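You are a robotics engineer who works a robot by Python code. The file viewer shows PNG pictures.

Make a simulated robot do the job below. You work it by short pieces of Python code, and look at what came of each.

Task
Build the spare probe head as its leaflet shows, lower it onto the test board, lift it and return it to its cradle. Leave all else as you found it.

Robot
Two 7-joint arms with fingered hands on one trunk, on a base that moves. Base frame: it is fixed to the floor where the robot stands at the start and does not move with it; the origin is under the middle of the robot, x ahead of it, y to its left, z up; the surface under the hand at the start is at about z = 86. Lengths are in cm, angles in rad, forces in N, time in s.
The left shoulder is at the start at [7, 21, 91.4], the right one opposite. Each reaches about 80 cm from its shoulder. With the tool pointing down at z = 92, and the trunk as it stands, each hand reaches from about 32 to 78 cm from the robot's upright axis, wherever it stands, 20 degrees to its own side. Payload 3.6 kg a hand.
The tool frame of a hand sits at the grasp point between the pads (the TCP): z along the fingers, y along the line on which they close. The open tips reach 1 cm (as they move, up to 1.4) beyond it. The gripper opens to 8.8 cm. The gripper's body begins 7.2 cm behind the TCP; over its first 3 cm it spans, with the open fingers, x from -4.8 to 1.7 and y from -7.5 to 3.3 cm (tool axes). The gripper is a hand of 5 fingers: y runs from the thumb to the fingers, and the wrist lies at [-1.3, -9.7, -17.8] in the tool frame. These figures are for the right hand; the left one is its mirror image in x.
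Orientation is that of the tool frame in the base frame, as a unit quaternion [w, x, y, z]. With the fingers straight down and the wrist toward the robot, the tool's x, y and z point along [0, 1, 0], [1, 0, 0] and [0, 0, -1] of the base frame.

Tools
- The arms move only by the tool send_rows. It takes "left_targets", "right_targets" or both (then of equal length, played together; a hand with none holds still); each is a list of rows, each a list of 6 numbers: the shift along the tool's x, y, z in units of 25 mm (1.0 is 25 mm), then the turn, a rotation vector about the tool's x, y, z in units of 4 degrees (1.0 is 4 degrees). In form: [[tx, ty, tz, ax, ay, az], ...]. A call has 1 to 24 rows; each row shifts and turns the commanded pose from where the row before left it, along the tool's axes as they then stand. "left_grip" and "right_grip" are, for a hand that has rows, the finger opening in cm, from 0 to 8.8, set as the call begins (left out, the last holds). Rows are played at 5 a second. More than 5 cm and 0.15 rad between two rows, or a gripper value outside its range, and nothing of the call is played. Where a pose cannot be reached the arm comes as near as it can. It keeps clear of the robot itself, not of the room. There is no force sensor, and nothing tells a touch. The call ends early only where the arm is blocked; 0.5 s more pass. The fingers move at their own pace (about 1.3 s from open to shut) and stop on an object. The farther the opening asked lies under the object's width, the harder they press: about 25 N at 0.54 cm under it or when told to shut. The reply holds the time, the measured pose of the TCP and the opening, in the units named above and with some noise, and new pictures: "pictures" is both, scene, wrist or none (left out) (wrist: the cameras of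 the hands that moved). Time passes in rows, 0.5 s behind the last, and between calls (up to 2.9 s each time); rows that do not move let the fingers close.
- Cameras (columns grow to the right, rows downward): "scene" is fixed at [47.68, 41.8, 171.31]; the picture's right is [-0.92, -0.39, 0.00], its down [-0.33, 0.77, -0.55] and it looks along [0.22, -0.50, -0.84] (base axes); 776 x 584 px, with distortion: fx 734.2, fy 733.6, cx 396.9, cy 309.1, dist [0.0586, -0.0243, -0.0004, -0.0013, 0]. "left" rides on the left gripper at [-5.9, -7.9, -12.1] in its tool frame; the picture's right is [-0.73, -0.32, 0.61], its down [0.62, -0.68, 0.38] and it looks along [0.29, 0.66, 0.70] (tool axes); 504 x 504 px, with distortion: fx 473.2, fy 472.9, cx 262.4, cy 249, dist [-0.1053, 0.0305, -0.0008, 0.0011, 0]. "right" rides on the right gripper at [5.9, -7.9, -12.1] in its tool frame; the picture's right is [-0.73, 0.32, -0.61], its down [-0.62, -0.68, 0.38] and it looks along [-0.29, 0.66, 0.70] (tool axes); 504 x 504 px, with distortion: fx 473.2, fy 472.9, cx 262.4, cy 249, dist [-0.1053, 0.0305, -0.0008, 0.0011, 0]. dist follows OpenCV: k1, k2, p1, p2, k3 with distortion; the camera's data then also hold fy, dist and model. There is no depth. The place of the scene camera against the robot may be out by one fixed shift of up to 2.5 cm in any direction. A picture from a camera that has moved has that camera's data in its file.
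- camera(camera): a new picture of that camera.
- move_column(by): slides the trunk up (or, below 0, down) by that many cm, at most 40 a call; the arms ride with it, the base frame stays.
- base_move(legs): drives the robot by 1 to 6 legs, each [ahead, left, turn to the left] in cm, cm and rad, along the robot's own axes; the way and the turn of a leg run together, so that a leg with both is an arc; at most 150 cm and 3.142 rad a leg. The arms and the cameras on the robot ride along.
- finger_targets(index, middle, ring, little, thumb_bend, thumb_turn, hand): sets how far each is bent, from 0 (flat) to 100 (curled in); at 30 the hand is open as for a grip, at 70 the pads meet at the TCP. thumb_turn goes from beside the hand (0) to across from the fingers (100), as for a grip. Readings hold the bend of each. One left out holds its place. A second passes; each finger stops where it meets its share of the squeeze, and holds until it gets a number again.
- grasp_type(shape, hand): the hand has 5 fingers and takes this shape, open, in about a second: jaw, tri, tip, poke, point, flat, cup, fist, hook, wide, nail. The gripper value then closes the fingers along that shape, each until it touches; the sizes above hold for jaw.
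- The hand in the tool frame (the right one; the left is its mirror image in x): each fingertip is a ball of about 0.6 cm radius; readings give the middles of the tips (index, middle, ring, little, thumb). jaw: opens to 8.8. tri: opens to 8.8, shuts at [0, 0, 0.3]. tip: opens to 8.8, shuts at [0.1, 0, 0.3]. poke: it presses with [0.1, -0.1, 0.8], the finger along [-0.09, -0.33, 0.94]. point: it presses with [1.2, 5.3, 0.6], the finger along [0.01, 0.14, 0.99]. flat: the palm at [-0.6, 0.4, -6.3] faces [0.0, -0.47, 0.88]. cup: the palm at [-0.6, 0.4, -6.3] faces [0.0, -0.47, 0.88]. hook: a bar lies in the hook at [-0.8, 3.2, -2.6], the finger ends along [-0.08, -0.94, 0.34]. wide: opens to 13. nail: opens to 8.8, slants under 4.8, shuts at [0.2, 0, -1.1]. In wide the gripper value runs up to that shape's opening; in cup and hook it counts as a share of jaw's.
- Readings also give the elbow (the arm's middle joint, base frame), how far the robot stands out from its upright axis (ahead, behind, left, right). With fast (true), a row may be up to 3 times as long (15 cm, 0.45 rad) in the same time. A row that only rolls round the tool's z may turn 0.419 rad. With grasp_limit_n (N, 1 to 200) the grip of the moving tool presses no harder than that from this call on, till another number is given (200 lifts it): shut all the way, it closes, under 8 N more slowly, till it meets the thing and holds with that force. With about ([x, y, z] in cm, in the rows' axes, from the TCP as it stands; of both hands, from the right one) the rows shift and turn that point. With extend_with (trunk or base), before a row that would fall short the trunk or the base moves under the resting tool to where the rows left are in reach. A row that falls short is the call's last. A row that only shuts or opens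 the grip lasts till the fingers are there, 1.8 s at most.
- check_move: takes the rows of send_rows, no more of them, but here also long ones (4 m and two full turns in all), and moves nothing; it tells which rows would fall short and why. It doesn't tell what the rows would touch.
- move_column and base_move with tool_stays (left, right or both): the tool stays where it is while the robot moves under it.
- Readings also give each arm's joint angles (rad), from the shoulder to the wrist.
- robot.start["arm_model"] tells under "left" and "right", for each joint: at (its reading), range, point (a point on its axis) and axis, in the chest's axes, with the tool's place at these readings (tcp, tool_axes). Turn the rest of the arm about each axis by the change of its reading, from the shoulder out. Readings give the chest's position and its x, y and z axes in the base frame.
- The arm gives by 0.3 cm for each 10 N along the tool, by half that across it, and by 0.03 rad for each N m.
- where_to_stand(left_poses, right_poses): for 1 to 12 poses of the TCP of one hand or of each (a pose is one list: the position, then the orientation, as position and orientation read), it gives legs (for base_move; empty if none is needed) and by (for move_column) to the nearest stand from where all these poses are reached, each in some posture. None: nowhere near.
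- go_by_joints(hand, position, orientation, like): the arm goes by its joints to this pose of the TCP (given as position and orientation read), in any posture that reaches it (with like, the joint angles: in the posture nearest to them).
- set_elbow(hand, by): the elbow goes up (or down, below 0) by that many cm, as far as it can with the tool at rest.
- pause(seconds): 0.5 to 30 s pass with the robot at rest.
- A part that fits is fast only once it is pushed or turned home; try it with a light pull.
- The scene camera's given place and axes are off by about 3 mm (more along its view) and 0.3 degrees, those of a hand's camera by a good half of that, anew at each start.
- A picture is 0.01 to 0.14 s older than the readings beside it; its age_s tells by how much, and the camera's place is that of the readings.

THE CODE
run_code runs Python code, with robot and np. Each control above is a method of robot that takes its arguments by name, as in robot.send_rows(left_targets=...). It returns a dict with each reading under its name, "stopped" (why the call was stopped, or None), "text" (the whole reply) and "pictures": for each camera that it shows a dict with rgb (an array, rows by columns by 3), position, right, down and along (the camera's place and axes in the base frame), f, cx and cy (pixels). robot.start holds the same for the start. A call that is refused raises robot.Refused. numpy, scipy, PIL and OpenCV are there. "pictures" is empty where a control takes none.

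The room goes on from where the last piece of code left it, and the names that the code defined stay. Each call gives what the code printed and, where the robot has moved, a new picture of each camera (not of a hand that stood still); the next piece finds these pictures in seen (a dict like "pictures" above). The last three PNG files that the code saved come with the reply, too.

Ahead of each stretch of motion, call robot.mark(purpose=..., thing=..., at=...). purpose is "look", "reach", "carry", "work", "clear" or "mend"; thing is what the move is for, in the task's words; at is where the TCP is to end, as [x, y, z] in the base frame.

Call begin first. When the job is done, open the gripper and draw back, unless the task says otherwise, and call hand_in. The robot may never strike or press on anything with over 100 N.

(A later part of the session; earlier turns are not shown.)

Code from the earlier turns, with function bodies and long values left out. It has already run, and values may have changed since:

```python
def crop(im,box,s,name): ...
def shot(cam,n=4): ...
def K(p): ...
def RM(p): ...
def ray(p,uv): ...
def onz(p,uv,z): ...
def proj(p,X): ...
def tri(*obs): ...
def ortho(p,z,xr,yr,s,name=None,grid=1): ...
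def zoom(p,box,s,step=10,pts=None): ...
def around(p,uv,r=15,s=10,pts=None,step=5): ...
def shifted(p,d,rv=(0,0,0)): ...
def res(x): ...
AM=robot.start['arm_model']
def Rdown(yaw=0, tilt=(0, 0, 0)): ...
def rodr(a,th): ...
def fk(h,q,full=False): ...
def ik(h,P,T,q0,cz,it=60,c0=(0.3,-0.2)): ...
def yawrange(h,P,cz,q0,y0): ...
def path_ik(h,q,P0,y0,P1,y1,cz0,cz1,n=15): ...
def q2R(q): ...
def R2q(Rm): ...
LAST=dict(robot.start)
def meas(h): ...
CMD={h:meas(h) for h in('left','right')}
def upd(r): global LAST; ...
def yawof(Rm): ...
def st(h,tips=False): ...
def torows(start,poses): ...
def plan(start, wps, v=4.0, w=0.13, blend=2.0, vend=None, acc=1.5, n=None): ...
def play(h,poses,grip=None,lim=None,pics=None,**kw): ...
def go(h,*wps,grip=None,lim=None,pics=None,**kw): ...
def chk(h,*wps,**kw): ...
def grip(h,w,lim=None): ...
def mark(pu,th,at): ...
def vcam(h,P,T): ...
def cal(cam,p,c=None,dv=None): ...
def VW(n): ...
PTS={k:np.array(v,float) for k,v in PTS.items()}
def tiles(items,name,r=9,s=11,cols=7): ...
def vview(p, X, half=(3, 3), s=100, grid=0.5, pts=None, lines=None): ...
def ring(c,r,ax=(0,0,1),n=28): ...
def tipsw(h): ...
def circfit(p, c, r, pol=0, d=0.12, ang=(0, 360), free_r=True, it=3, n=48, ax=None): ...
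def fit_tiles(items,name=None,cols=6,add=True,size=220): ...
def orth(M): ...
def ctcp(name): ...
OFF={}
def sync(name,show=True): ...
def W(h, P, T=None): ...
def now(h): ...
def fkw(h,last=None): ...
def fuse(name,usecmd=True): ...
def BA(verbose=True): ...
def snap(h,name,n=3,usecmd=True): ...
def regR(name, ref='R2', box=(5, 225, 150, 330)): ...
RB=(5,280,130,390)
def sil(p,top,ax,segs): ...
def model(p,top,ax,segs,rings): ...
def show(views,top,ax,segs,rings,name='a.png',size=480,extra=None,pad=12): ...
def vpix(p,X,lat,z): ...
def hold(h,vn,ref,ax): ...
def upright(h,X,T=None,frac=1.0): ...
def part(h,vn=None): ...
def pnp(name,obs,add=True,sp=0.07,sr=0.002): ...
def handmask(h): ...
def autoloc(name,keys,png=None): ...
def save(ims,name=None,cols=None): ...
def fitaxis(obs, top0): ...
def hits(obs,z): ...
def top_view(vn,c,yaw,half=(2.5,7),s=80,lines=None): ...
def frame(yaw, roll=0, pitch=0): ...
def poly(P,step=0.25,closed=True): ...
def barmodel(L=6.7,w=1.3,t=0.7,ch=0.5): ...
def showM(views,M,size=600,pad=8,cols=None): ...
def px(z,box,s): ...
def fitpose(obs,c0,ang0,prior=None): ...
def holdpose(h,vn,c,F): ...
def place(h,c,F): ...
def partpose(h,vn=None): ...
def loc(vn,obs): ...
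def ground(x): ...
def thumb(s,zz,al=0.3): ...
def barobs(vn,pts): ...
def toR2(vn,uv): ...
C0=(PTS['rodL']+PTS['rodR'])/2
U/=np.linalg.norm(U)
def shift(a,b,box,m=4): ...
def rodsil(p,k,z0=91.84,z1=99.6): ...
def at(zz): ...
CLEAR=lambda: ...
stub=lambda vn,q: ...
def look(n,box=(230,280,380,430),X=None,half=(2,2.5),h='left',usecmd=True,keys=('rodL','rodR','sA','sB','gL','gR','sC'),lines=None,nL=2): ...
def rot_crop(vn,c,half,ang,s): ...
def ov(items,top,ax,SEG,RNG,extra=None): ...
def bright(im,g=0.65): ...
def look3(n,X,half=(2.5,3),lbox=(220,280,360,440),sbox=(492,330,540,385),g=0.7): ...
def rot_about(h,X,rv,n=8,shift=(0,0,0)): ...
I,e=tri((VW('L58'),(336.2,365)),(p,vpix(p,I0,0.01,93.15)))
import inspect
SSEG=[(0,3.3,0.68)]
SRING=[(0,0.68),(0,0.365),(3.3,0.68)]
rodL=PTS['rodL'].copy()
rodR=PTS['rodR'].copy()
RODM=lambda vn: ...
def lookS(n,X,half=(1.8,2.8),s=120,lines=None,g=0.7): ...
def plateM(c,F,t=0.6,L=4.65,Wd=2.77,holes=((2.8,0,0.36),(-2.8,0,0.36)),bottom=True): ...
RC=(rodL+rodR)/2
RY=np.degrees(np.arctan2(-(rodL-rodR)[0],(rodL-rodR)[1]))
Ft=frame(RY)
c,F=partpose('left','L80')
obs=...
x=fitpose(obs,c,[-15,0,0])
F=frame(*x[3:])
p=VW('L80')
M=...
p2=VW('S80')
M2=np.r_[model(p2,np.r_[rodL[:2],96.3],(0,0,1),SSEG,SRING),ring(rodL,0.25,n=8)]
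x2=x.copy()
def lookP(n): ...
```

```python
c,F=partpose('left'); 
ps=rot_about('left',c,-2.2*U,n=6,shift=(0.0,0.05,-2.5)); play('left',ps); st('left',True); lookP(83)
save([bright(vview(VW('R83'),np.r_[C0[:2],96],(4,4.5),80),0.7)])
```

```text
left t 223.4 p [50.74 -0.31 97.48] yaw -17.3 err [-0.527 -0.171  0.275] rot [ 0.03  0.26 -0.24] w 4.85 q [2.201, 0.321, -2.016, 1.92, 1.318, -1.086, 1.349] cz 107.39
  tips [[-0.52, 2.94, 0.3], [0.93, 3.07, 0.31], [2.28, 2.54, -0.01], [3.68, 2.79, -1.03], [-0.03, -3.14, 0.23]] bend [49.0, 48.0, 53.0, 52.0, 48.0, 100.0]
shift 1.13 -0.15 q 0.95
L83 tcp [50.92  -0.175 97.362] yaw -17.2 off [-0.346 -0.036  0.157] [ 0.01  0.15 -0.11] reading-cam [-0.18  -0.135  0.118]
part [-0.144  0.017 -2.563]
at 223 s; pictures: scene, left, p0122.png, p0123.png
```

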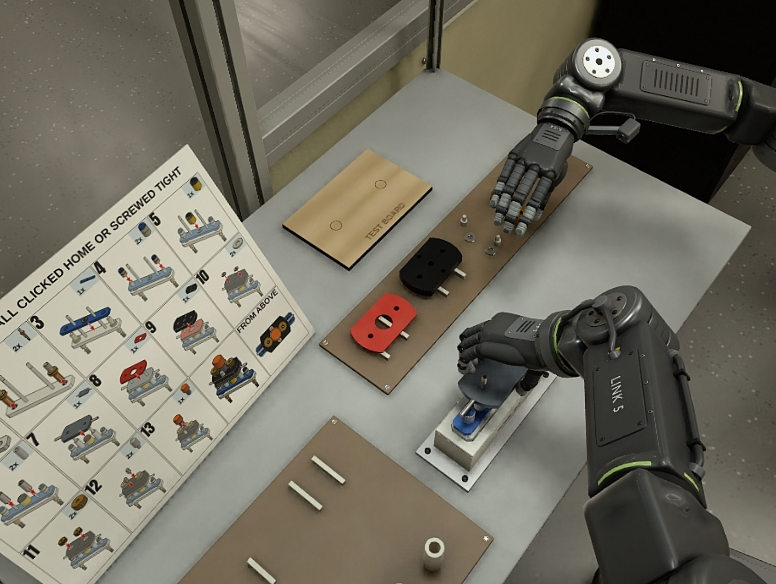

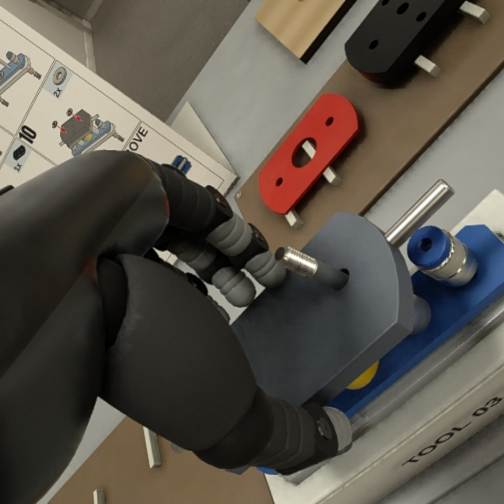

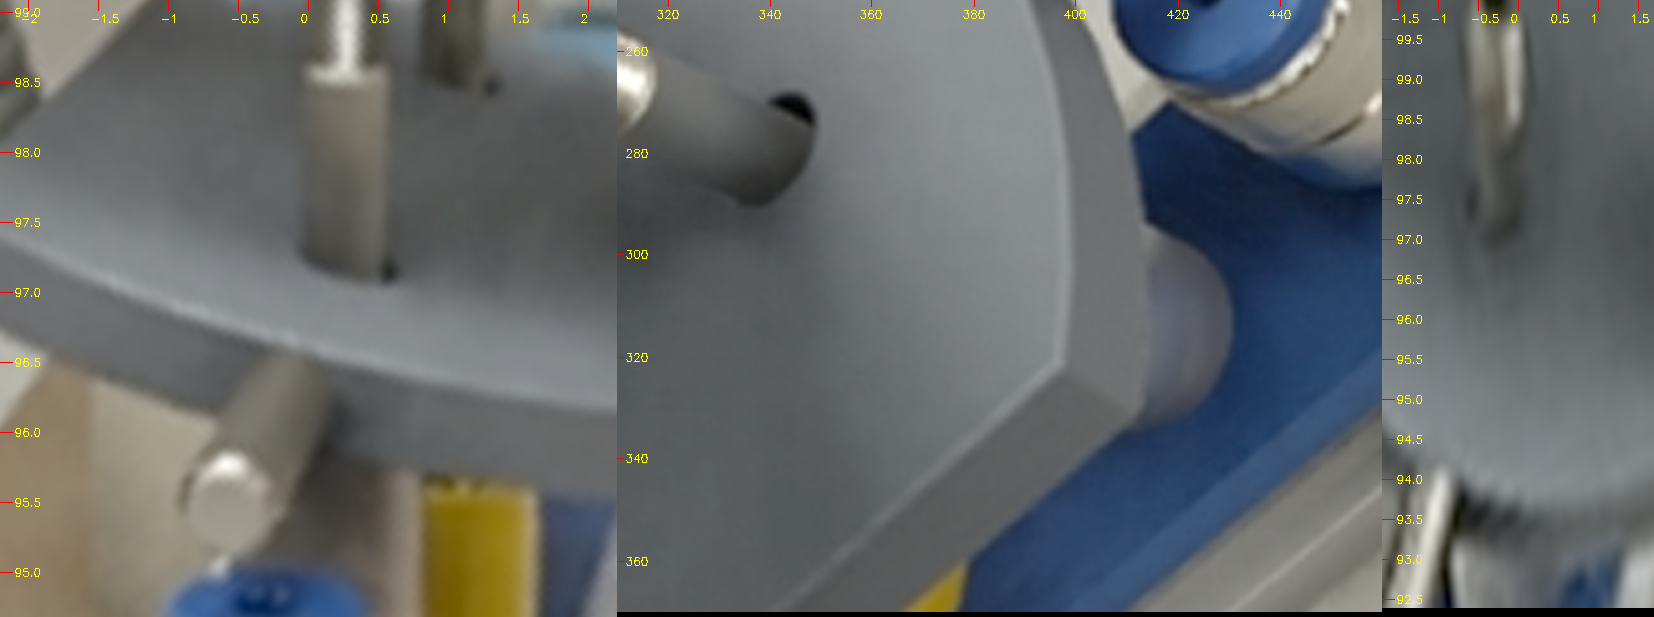

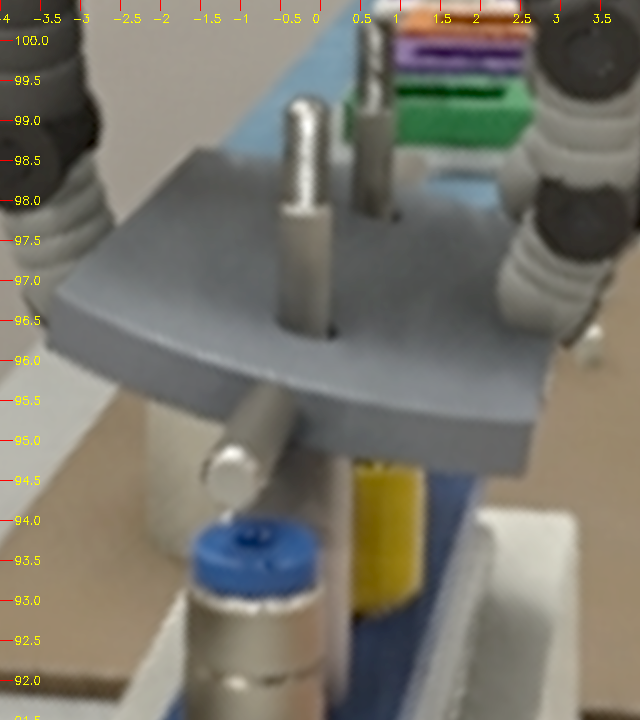

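```python
mark('clear','grey plate',CMD['left'][0]+[0,0,5])
grip('left',7.2); st('left')
snap('right','R84',3); regR('R84',box=RB); snap('left','L84',2); sync('L84'); snap('scene','S84',2)
save([bright(vview(VW('R84'),np.r_[C0[:2],95.5],(4,5),80,lines=[RODM(0)]),0.7)])
```

```text
left t 224.3 p [50.87 -0.16 97.33] yaw -17.2 err [-0.397 -0.021  0.125] rot [-0.08  0.19 -0.16] w 7.39 q [2.199, 0.321, -2.018, 1.922, 1.316, -1.086, 1.351] cz 107.39
shift 0.8 0.04 q 0.95
L84 tcp [50.954 -0.162 97.231] yaw -17.1 off [-0.313 -0.023  0.026] [ 0.03  0.16 -0.04] reading-cam [-0.084  0.002  0.099]
at 224 s; pictures: scene, left, p0124.png
```

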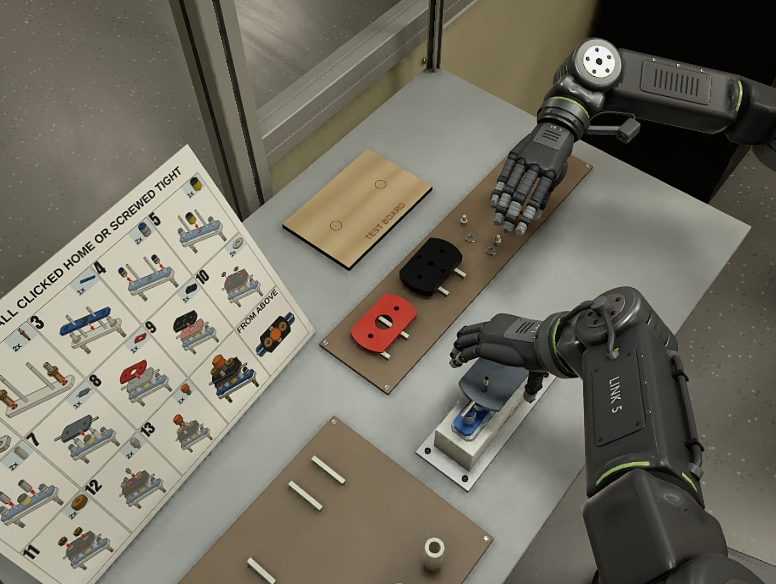

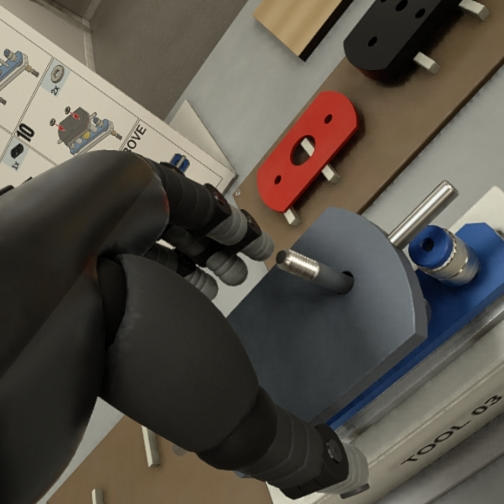

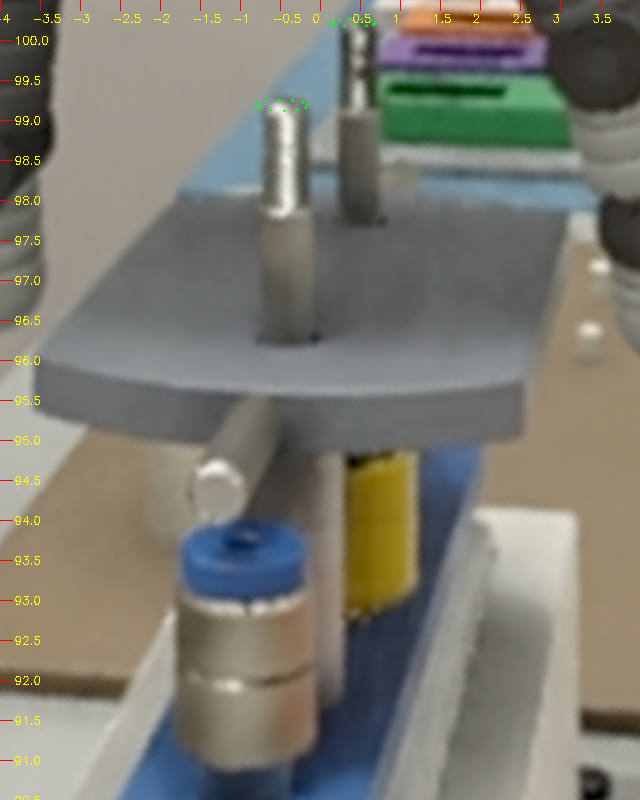

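```python
showM(['L84','R84'],np.r_[plateM(np.r_[RC[:2]+[0.06,0],96.9],Ft),RODM(0)],size=700)
rc0=np.array([68.5,-6.5,87.8]); bc0=np.array([65.5,-18,88.3])
save([top_view(v,rc0,-15,(5,6.5),45) for v in ('S77','L82','L70')]+[top_view(v,bc0,-15,(5,6.5),45) for v in ('S77','L74','L62')],cols=3)
```

```text
at 224 s; pictures: p0125.png, p0126.png
```

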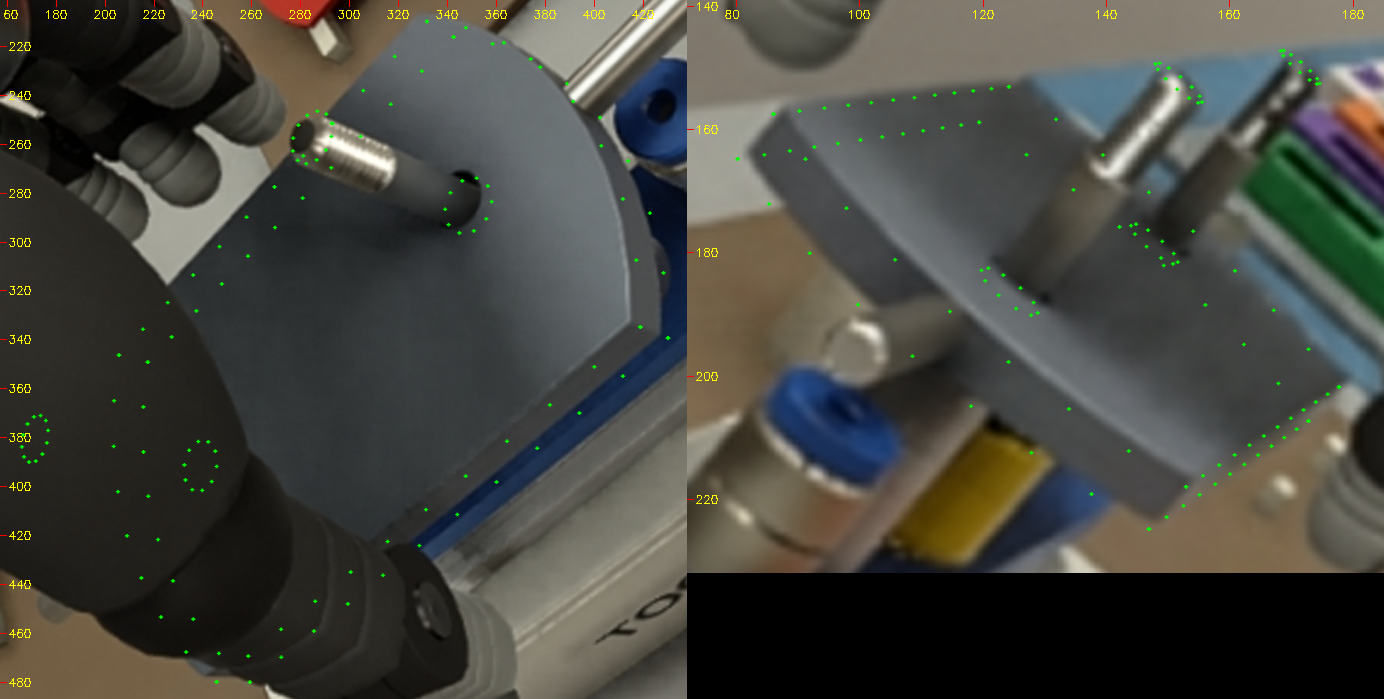

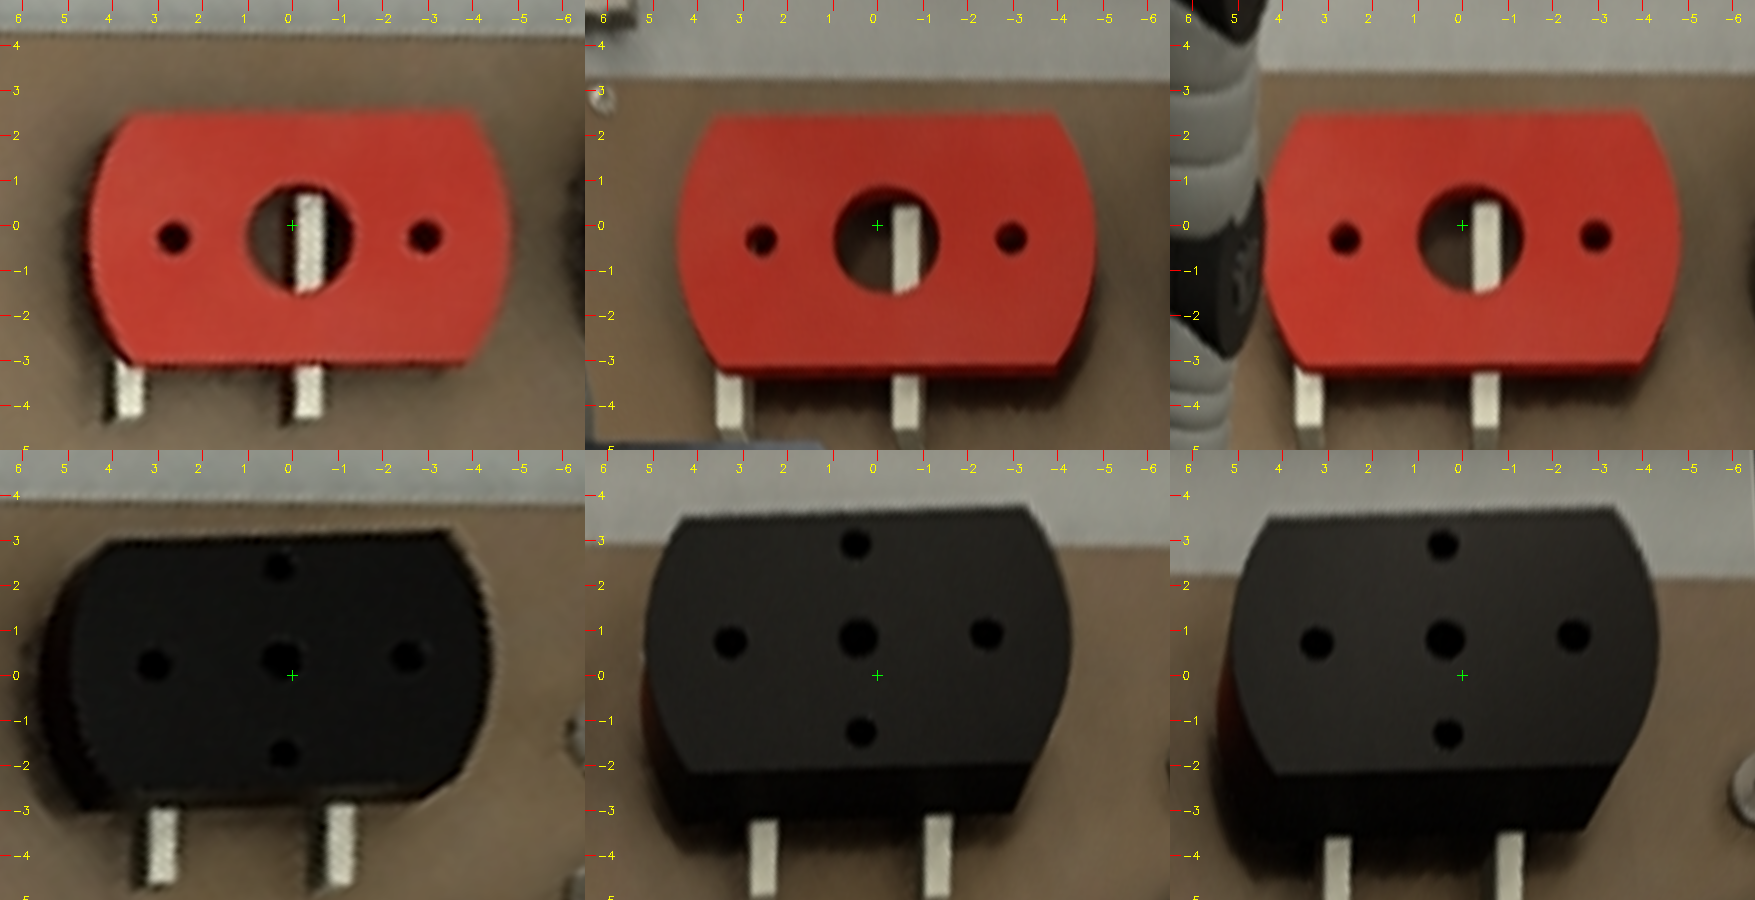

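```python
def tvpix(vn,c,yaw,al,ac):
    return proj(VW(vn),np.array(c)+frame(yaw)@np.array([al,ac,0]))
def autoholes(views,c,F,holes,d=0.2):
    obs=[]
    for vn in views:
        p=VW(vn)
        for u,v,r in holes:
            X=np.array(c)+F@np.array([u,v,0.]); cc,rr=circfit(p,X,r,pol=1,d=d); cc,rr=circfit(p,cc,r,pol=1,d=0.1)
            if abs(rr-r)<0.08: obs.append((vn,(u,v,0),proj(p,cc)))
            else: print('skip',vn,u,v,rr)
    return obs
RH=[(2.8,0,0.35),(-2.8,0,0.35)]; BH=RH+[(0,0,0.43),(0,2.07,0.32),(0,-2.07,0.32)]
rc=rc0+frame(-15)@[-0.18,-0.28,0]
obs=autoholes(['S77','S67','L82','L70','L84','L81'],rc,frame(-15),RH); xr=fitpose(obs,rc,[-15,0,0],prior=lambda x:[x[4]*0.5])
bc=bc0+frame(-15)@[0.45,0.15,0.4]
obs=autoholes(['S77','S67','L74','L62','L70','L76'],bc,frame(-13.5),BH,d=0.3); xb=fitpose(obs,bc,[-13.5,0,0])
showM(['L82','S77'],plateM(xr[:3],frame(*xr[3:]),t=0.3),size=600); showM(['L62','L74','S77'],plateM(xb[:3],frame(*xb[3:]),t=1.2,holes=BH),size=600)
obs=[('R84',(-3.74,-2.76,-0.6),(82,163.5)),('R84',(-3.74,-2.76,0),(87.5,156.7)),('R84',(-3.74,2.76,-0.6),(148.5,223.3)),('R84',(-3.74,2.76,0),(154.8,216)),('R84',(3.74,-2.76,0),(127,151.7)),('R84',(-6.95,0,-0.3),(99.5,196)),
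('L84',(-3.74,2.76,0),(328.5,207.5)),('L84',(-3.74,-2.76,0),(414.5,332)),('L84',(-3.74,-2.76,-0.6),(427,337.5))]
xg=fitpose(obs,np.r_[RC[:2],97],[-15,0,0])
```

```text
pose [ 68.21  -6.59  87.8  -14.93   0.    -0.34] res [-0.1 -0.1  0.1 -0.2 -0.1 -0.1  0.1 -0.2 -0.6 -0.  -0.4 -0.3 -0.4  0.1  0.  -0.1  0.5  0.2  0.6 -0.1  0.   0.5  0.3  0.2  0. ]
pose [ 65.77 -17.44  88.84 -13.41   0.4   -0.11] res [-0.3 -0.1 -0.1 -0.1 -0.1  0.1 -0.2 -0.  -0.1 -0.  -0.2 -0.1 -0.1 -0.1 -0.1  0.  -0.2  0.  -0.1 -0.1  0.5  1.1  0.8  0.8  0.7  0.9  0.6  0.8  0.8
  0.9 -0.3 -0.5 -0.1 -0.9 -0.3 -0.7 -0.2 -0.5 -0.1 -0.8 -0.6  0.4 -0.3  0.2 -0.4  0.3 -0.6  0.4 -0.3  0.3 -0.1  0.   0.4 -0.7  0.2 -0.2  0.  -0.1
  0.3 -0.5]
pose [ 51.01  -0.14  97.07 -15.54  -0.19   0.36] res [ 0.1 -0.1  0.3 -0.5  0.1 -0.2 -0.2  0.3 -0.6  0.  -0.4  0.5 -0.1 -0.3  0.4  0.5 -0.7 -0.4]
at 224 s; pictures: p0127.png, p0128.png
```

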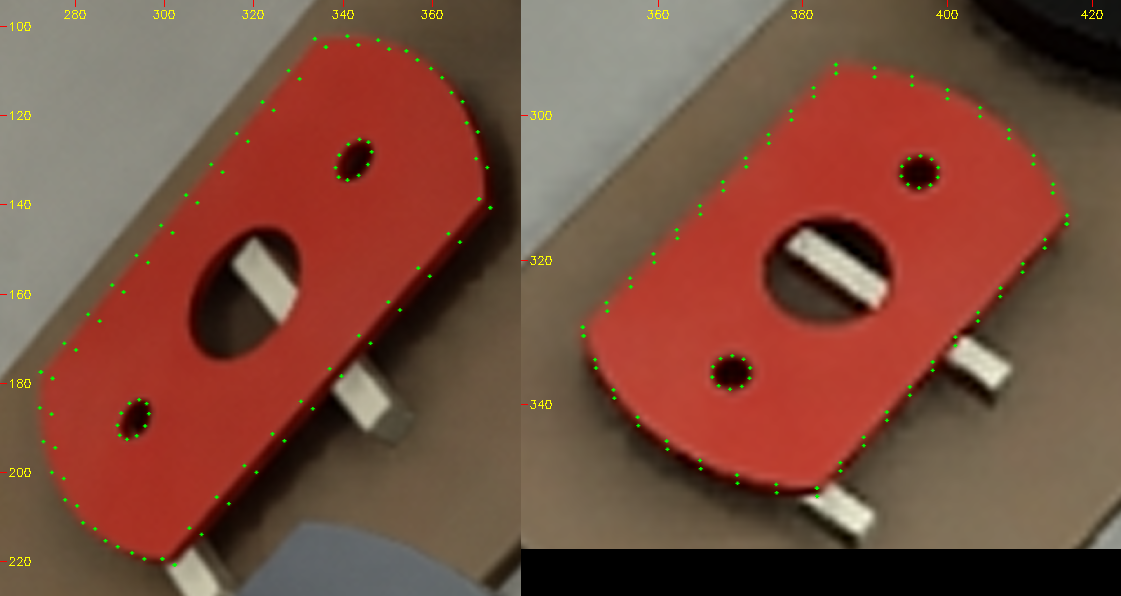

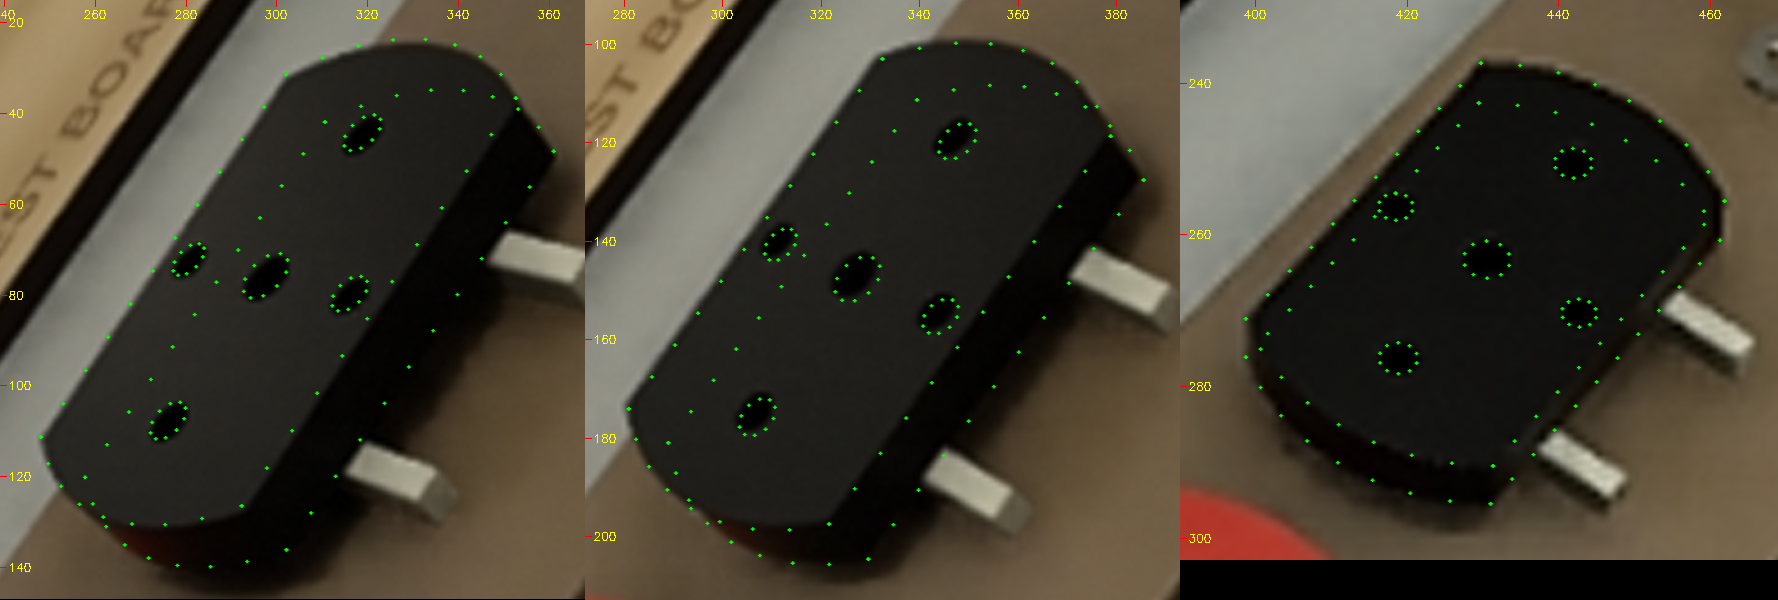

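```python
def play2(pl,pr,gl=None,gr=None,lim=None):
    n=max(len(pl),len(pr)); pl=list(pl)+[pl[-1]]*(n-len(pl)); pr=list(pr)+[pr[-1]]*(n-len(pr))
    for i in range(0,n,24):
        a=dict(left_targets=torows(CMD['left'],pl[i:i+24]),right_targets=torows(CMD['right'],pr[i:i+24]))
        if i==0:
            if gl is not None: a['left_grip']=float(gl)
            if gr is not None: a['right_grip']=float(gr)
            if lim is not None: a['grasp_limit_n']=lim
        r=upd(robot.send_rows(**a)); CMD['left']=pl[i:i+24][-1]; CMD['right']=pr[i:i+24][-1]
        if r.get('stopped'): print(r['text']); break
    return r
print(AM['right']['range'], OFF.get('right'))
OBSL=(np.array([55.5,15.5,100.5]),Rdown(-88,(-35,0,0)))
cl=CMD['left'][0]
wl=[cl+[0,0,4.6],(np.array([53.5,9,102.5]),Rdown(-52,(-17,0,0))),OBSL]
chk('left',*wl)
pv=vcam('left',*OBSL); print(pv['position'],proj(pv,np.array([rodL,rodR,rodL+[0,0,5],I,RC+[3,0,-2],RC+[-3,0,-2]])))
Fr=frame(xr[3]); Tr=Rdown(xr[3],(0,4,0)); print(Tr@np.array([-2.3,0,0]))
Tr=Rdown(xr[3],(0,4,0)) if (Rdown(xr[3],(0,4,0))@np.array([-2.3,0,0]))[2]<0 else Rdown(xr[3],(0,-4,0))
tgt=xr[:3]+0.85*Fr[:,0]+[0,0,0.05]; print(tgt)
wr=[(np.array([61,-14,99.5]),Rdown(35,(-15,0,0))),(tgt+[-0.5,-0.3,4.5],Tr),(tgt+[0,0,2],Tr),(tgt,Tr)]
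chk('right',*wr)
q,ok=ik('right',tgt,Tr,[1.9,0.6,-2.0,1.4,1.4,-0.8,0.8],107.4,200); print(q,ok)
```

```text
[[-1.15192, 2.96706], [-0.40143, 2.56563], [-2.56563, 2.56563], [0.03491, 2.51327], [-2.86234, 2.86234], [-1.41372, 1.41372], [-3.00197, 3.00197]] (array([ 0.048, -0.098, -0.069]), array([[ 1.   ,  0.002,  0.002],
       [-0.002,  1.   ,  0.   ],
       [-0.002, -0.001,  1.   ]]))
every row is in reach
left fingertips at the last pose, as now bent (base frame): [[54.8, 11.8, 102.8], [56.3, 11.9, 102.7], [57.6, 12.2, 103.0], [58.9, 13.1, 103.9], [55.1, 18.9, 97.9]]
[ 49.167  28.732 105.799] [[356.079 185.847]
 [367.379 152.135]
 [296.008 118.081]
 [427.765 245.798]
 [345.34  222.311]
 [422.59  159.44 ]]
[-0.591 -2.217 -0.16 ]
[68.431 -5.767 87.849]
every row is in reach
right fingertips at the last pose, as now bent (base frame): [[73.3, -6.6, 87.7], [73.0, -7.9, 87.5], [72.7, -9.3, 87.7], [72.1, -10.6, 89.2], [63.6, -4.5, 87.7]]
[ 1.776  0.202 -2.032  1.131  1.302 -1.006  1.387] True
at 224 s; pictures: scene
```

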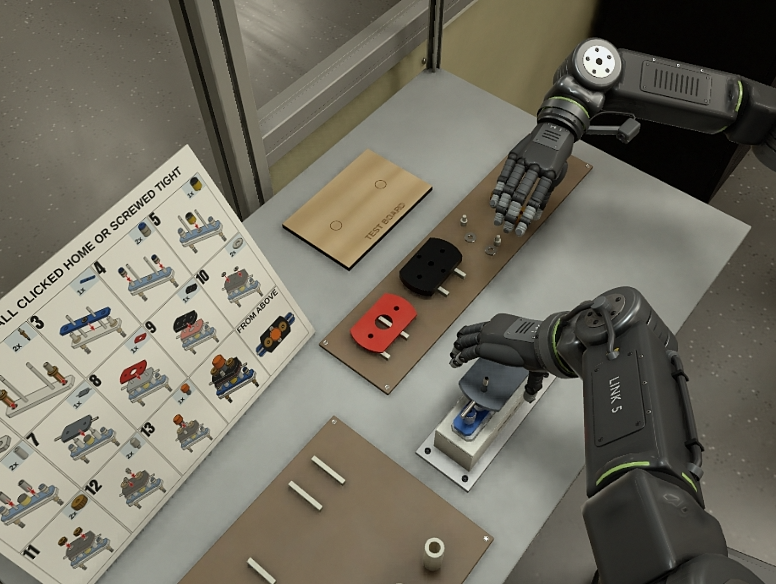

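```python
OBSL=(np.array([55.8,17.5,100.5]),Rdown(-88,(-35,0,0)))
OFF['right']=(np.array([-0.22,0,0.03]),np.eye(3))
wl=[cl+[0,0,5.2],(np.array([53.5,10,102.8]),Rdown(-52,(-17,0,0))),OBSL]
wr=[(np.array([61,-14,100]),Rdown(35,(-15,0,0))),W('right',tgt+[-0.5,-0.3,5.5],Tr),W('right',tgt+[0,0,2.2],Tr)]
pl=plan(CMD['left'],wl,v=4,blend=2); pr=plan(CMD['right'],wr,v=4,blend=2.5); print(len(pl),len(pr))
mark('reach','red plate',tgt)
play2(pl,[CMD['right']]*2+pr,gr=7.2)
st('left'); st('right',True); print(LAST['right_elbow'] if 'right_elbow' in LAST else [k for k in LAST])
snap('right','R85',3); snap('left','L85',4); snap('scene','S85',2); sync('R85')
showM(['R85'],plateM(xr[:3],Fr,t=0.3),size=700)
```

```text
16 19
left t 229.8 p [ 55.58  17.62 100.68] yaw -88.0 err [-0.22  0.12  0.18] rot [-0.17  0.22 -0.15] w 7.38 q [1.48, 0.913, -1.347, 1.3, 2.663, -1.229, -1.311] cz 107.58
right t 229.8 p [68.66 -5.63 90.1 ] yaw -15.0 err [0.009 0.137 0.081] rot [-0.09 -0.12 -0.03] w 7.15 q [1.644, 0.257, -1.695, 1.134, 1.084, -1.203, 1.288] cz 107.58
  tips [[0.5, 4.21, 0.26], [-0.91, 4.13, 0.28], [-2.25, 4.32, 0.05], [-3.61, 4.35, -1.27], [0.14, -4.31, 0.22]] bend [37.0, 37.0, 37.0, 37.0, 38.0, 98.0]
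[37.49, -26.14, 109.28]
R85 tcp [68.635 -5.677 90.007] yaw -14.9 off [-0.017  0.091 -0.012] [-0.07 -0.01  0.  ] reading-cam [0.025 0.047 0.093]
at 230 s; pictures: scene, right, left, p0129.png
```

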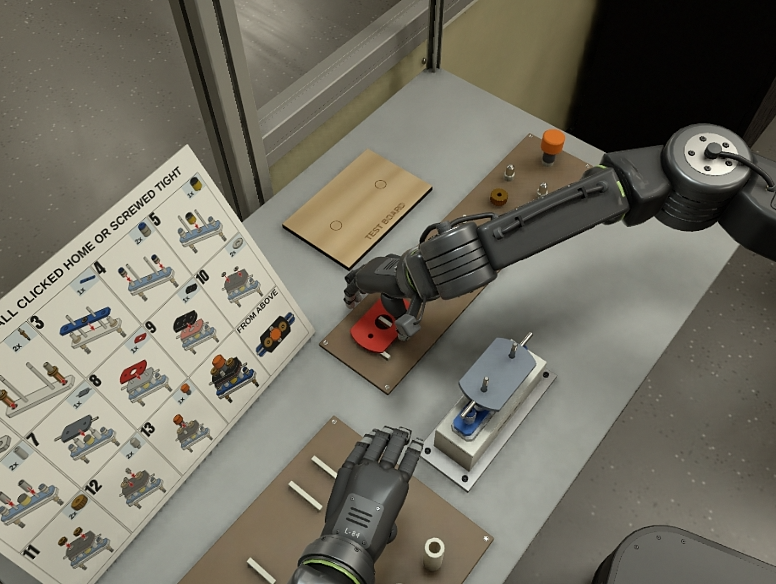

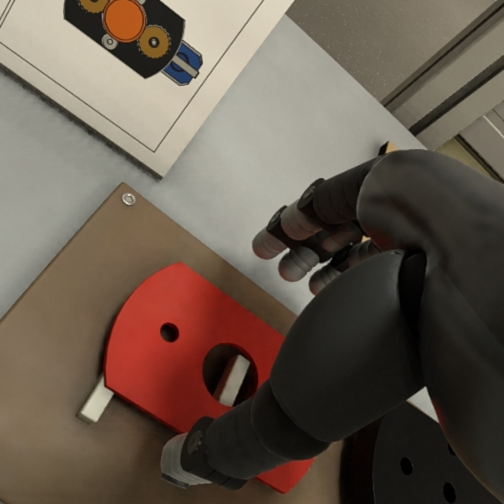

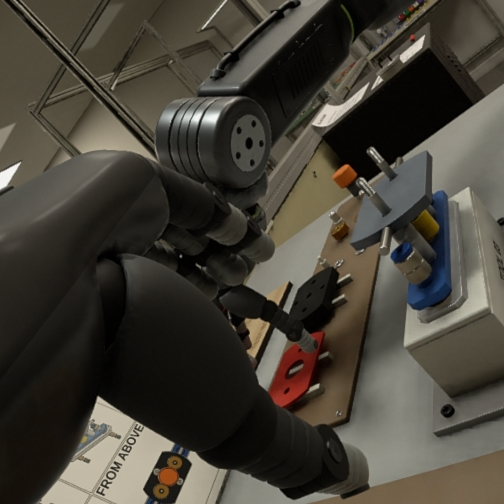

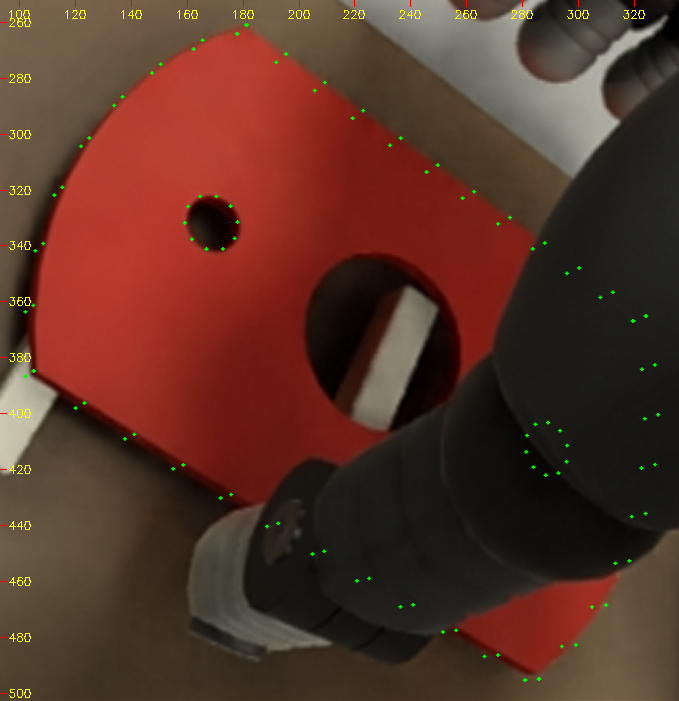

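```python
go('right',W('right',tgt+[-0.08,0,-0.03],Tr),v=1.0); st('right')
snap('right','R86',1); sync('R86')
grip('right',5.2,8); st('right',True)
snap('right','R87',2); sync('R87'); snap('left','L87',3)
save([bright(VW('R87')['rgb'],0.7),bright(zoom(VW('L87'),(250,300,350,420),4.2,20),0.7),bright(zoom(VW('R87'),(100,230,330,500),1.86,20,pts=proj(VW('R87'),plateM(xr[:3],Fr,t=0.3))),0.7)])
```

```text
right t 231.5 p [68.47 -5.84 87.81] yaw -14.9 err [ 0.102  0.018 -0.021] rot [-0.07 -0.06  0.05] w 7.15 q [1.607, 0.269, -1.705, 1.155, 1.047, -1.178, 1.318] cz 107.58
R86 tcp [68.41  -5.858 87.766] yaw -14.9 off [ 0.041  0.    -0.065] [-0.07  0.04  0.02] reading-cam [0.06  0.018 0.044]
right t 233.1 p [68.47 -5.84 87.83] yaw -14.9 err [ 0.102  0.018 -0.001] rot [-0.07 -0.06  0.05] w 5.23 q [1.607, 0.269, -1.705, 1.155, 1.047, -1.178, 1.316] cz 107.58
  tips [[0.5, 3.12, 0.27], [-0.91, 3.09, 0.47], [-2.29, 3.17, -0.05], [-3.58, 2.79, -1.0], [0.04, -3.29, 0.3]] bend [46.0, 46.0, 47.0, 52.0, 46.0, 99.0]
R87 tcp [68.411 -5.857 87.779] yaw -14.9 off [ 0.043  0.001 -0.053] [-0.07  0.05  0.02] reading-cam [0.059 0.017 0.051]
at 233 s; pictures: scene, right, p0130.png
```

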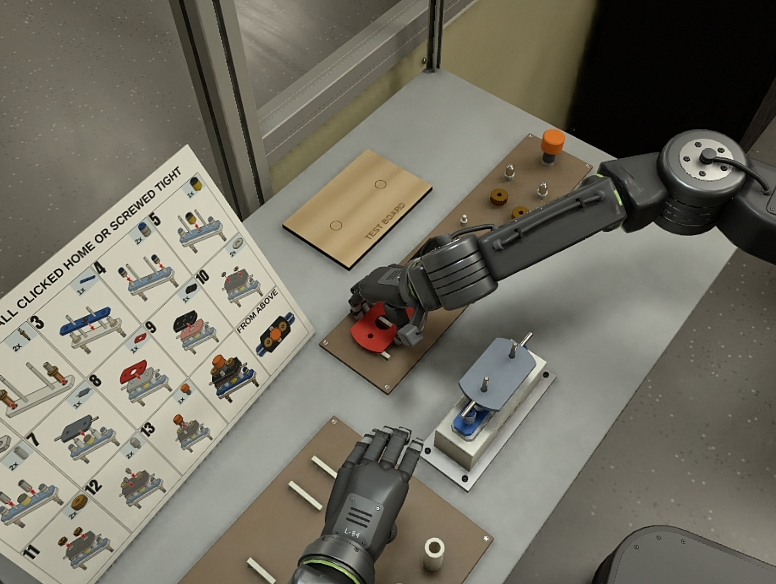

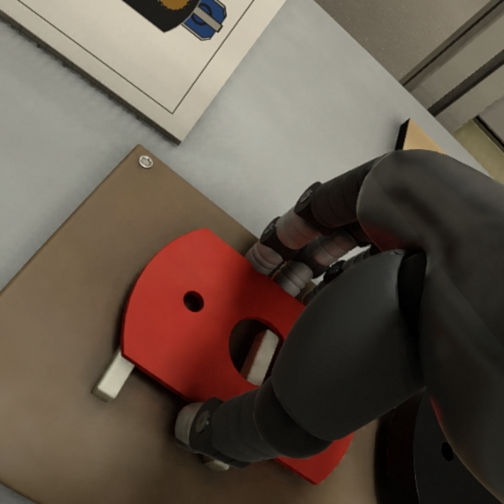

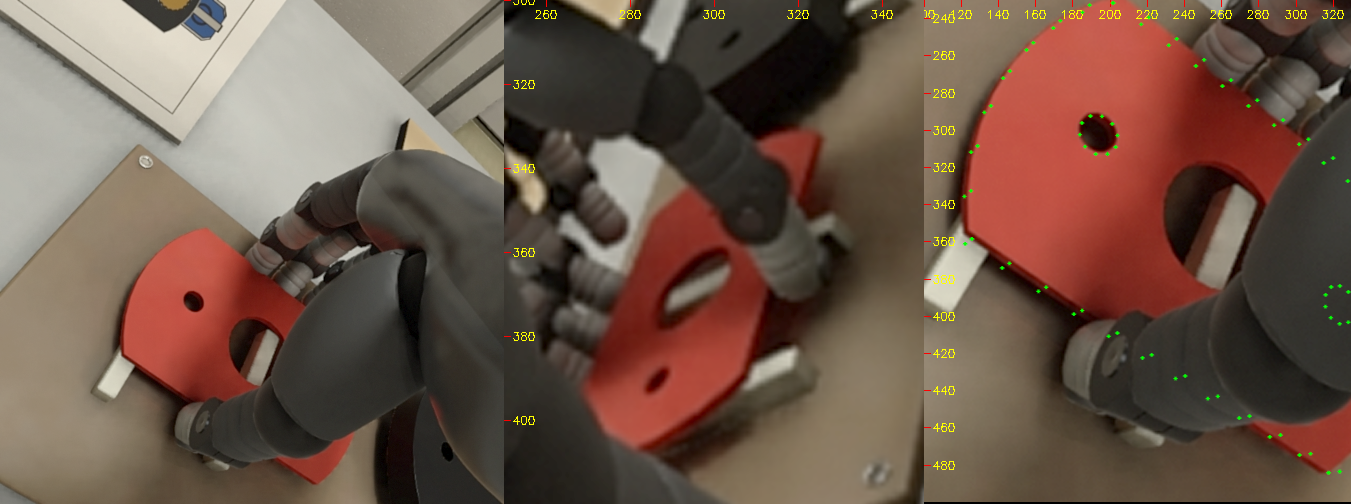

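```python
holdpose('right','R87',xr[:3],Fr)
mark('carry','red plate',(C0[0],C0[1],97.5))
go('right',CMD['right'][0]+[0,0,1.5],v=0.8); st('right',True)
snap('right','R88',2); sync('R88'); snap('left','L88',3); snap('scene','S88',2)
c,F=partpose('right','R88')
showM(['R88','L88','S88'],plateM(c,F,t=0.3),size=620)
```

```text
in hand [-0.754 -0.004 -0.073] [-0.053 -3.988  0.014]
right t 234.2 p [68.42 -5.92 89.23] yaw -14.8 err [ 0.052 -0.062 -0.101] rot [-0.23 -0.04  0.14] w 5.25 q [1.628, 0.274, -1.689, 1.168, 1.061, -1.204, 1.307] cz 107.58
  tips [[0.5, 3.12, 0.27], [-0.91, 3.09, 0.47], [-2.29, 3.17, -0.05], [-3.58, 2.79, -1.0], [-0.08, -3.36, 0.24]] bend [46.0, 46.0, 46.0, 52.0, 46.0, 99.0]
R88 tcp [68.333 -5.856 89.242] yaw -14.9 off [-0.035  0.002 -0.089] [-0.11  0.01  0.06] reading-cam [ 0.087 -0.064 -0.012]
at 234 s; pictures: scene, right, p0131.png
```

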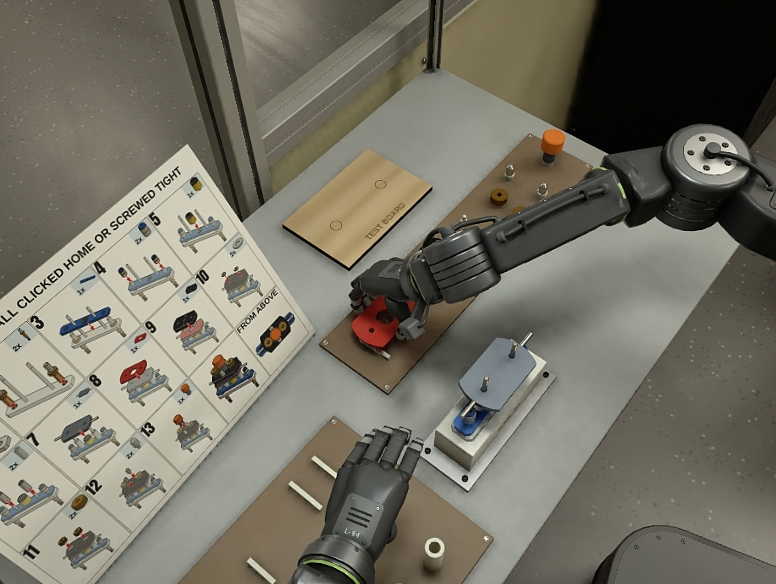

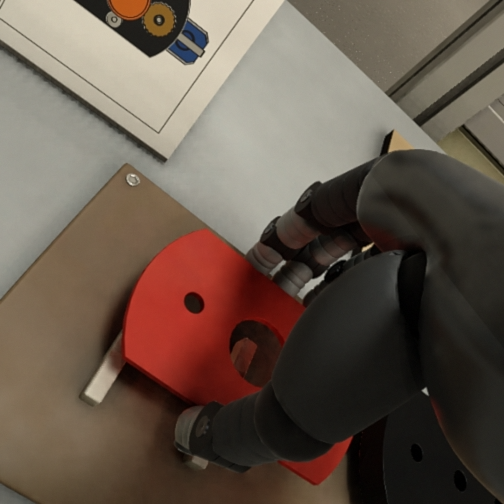

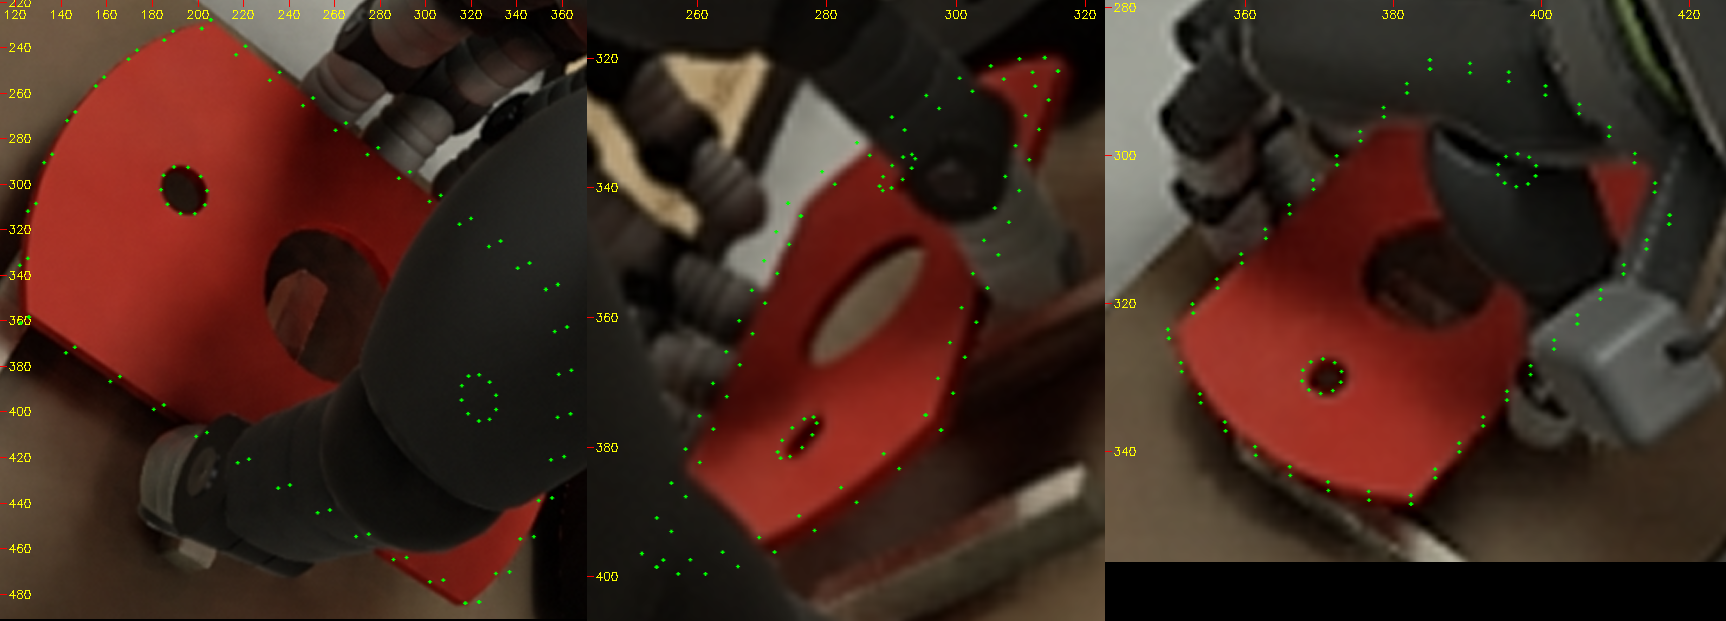

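```python
LB=(405,300,495,425)
def regL(name,ref='L85',box=None): return regR(name,ref=ref,box=box or LB)
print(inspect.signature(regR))
p=VW('L85'); Fg=frame(*xg[3:])
M=np.r_[plateM(xg[:3],Fg),ring(rodL+[0.08,0,0],0.22,n=8),ring(rodR+[0.06,0,0],0.22,n=8),ring(PTS['sB'],0.4,n=8)]
save([bright(zoom(p,(335,135,455,265),7,10,pts=proj(p,M)),0.7),bright(zoom(p,(320,380,360,430),10,10,pts=proj(p,M)),0.7)])
```

```text
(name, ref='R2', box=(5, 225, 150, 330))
at 234 s; pictures: p0132.png
```

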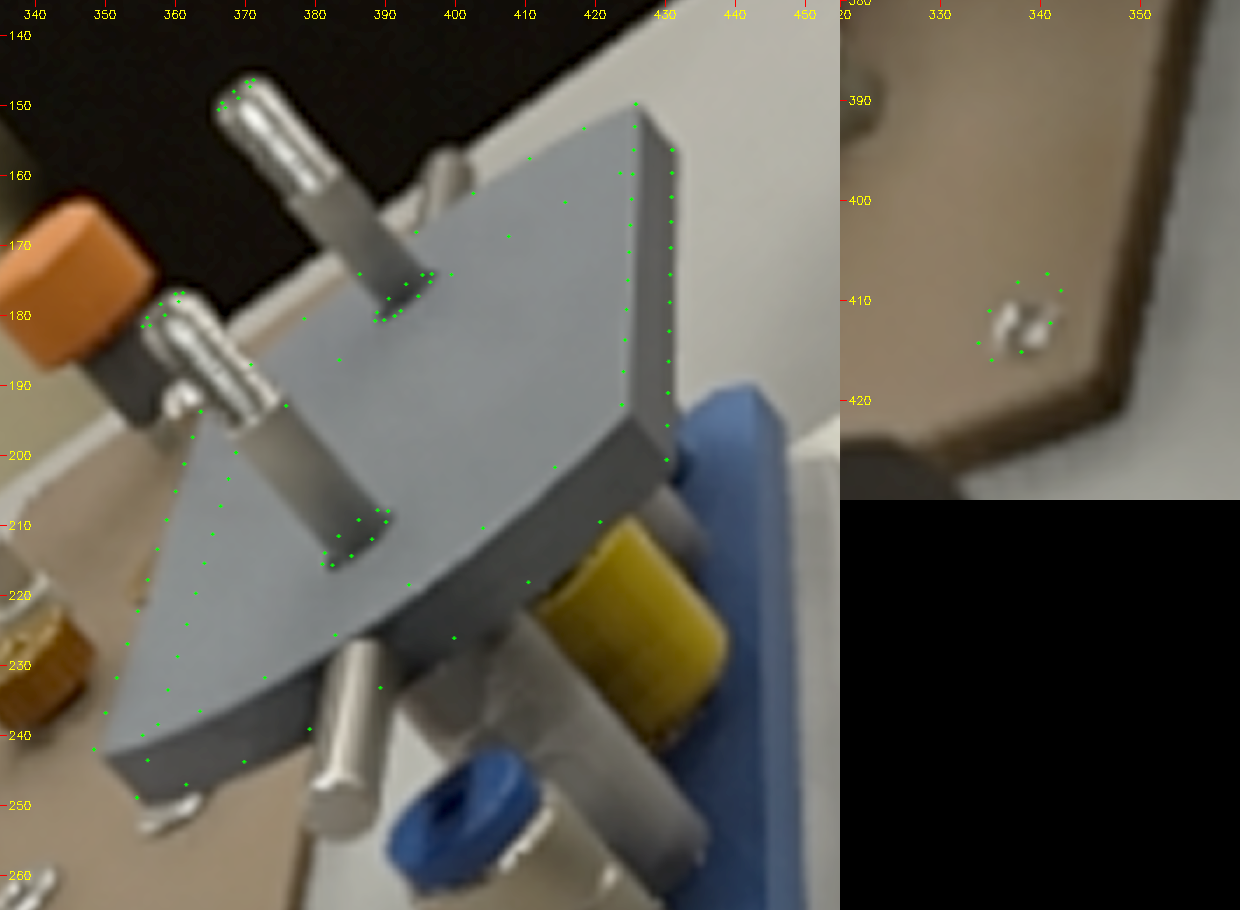

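```python
rodL=PTS['rodL']=rodL+[0.08,0.01,0]; rodR=PTS['rodR']=rodR+[0.06,0.01,0]; RC=(rodL+rodR)/2; RY=np.degrees(np.arctan2(-(rodL-rodR)[0],(rodL-rodR)[1])); Ft=frame(RY)
pnp('L85',{'rodL':(358.4,179.3),'rodR':(368.8,148.4),'sB':(338.4,412.6)})
c=CMD['right'][0]
go('right',c+[-1,0.3,7],place('right',np.r_[58,-2.5,102],Ft),place('right',RC+[0,0,2.2],Ft),place('right',RC+[0,0,0.95],Ft),v=3.0,blend=2.5,acc=1.0)
st('right',True)
snap('right','R89',3); snap('left','L89',3); regL('L89'); snap('scene','S89',3); sync('R89')
c,F=partpose('right','R89'); print(c-RC)
showM(['R89','L89','S89'],np.r_[plateM(c,F,t=0.3),RODM(0)],size=620)
```

```text
L85 dv [ 0.01 -0.06 -0.01] [-0.04  0.02 -0.05] {'rodL': 0.1, 'rodR': 0.2, 'sB': 0.3}
right t 237.2 p [ 51.23   0.71 100.72] yaw -15.4 err [ 0.009  0.102 -0.047] rot [0.09 0.22 0.21] w 5.25 q [2.316, 0.218, -2.054, 1.799, 1.569, -1.203, 1.813] cz 107.45
  tips [[0.5, 3.12, 0.27], [-0.91, 3.09, 0.47], [-2.39, 3.23, 0.02], [-3.58, 2.79, -1.0], [-0.08, -3.36, 0.24]] bend [46.0, 46.0, 46.0, 52.0, 46.0, 99.0]
shift 0.06 -0.14 q 0.94
R89 tcp [ 51.19    0.72  100.738] yaw -15.5 off [-0.032  0.112 -0.029] [0.08 0.22 0.1 ] reading-cam [ 0.04  -0.01  -0.018]
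[0.004 0.11  1.009]
at 237 s; pictures: scene, right, p0133.png
```

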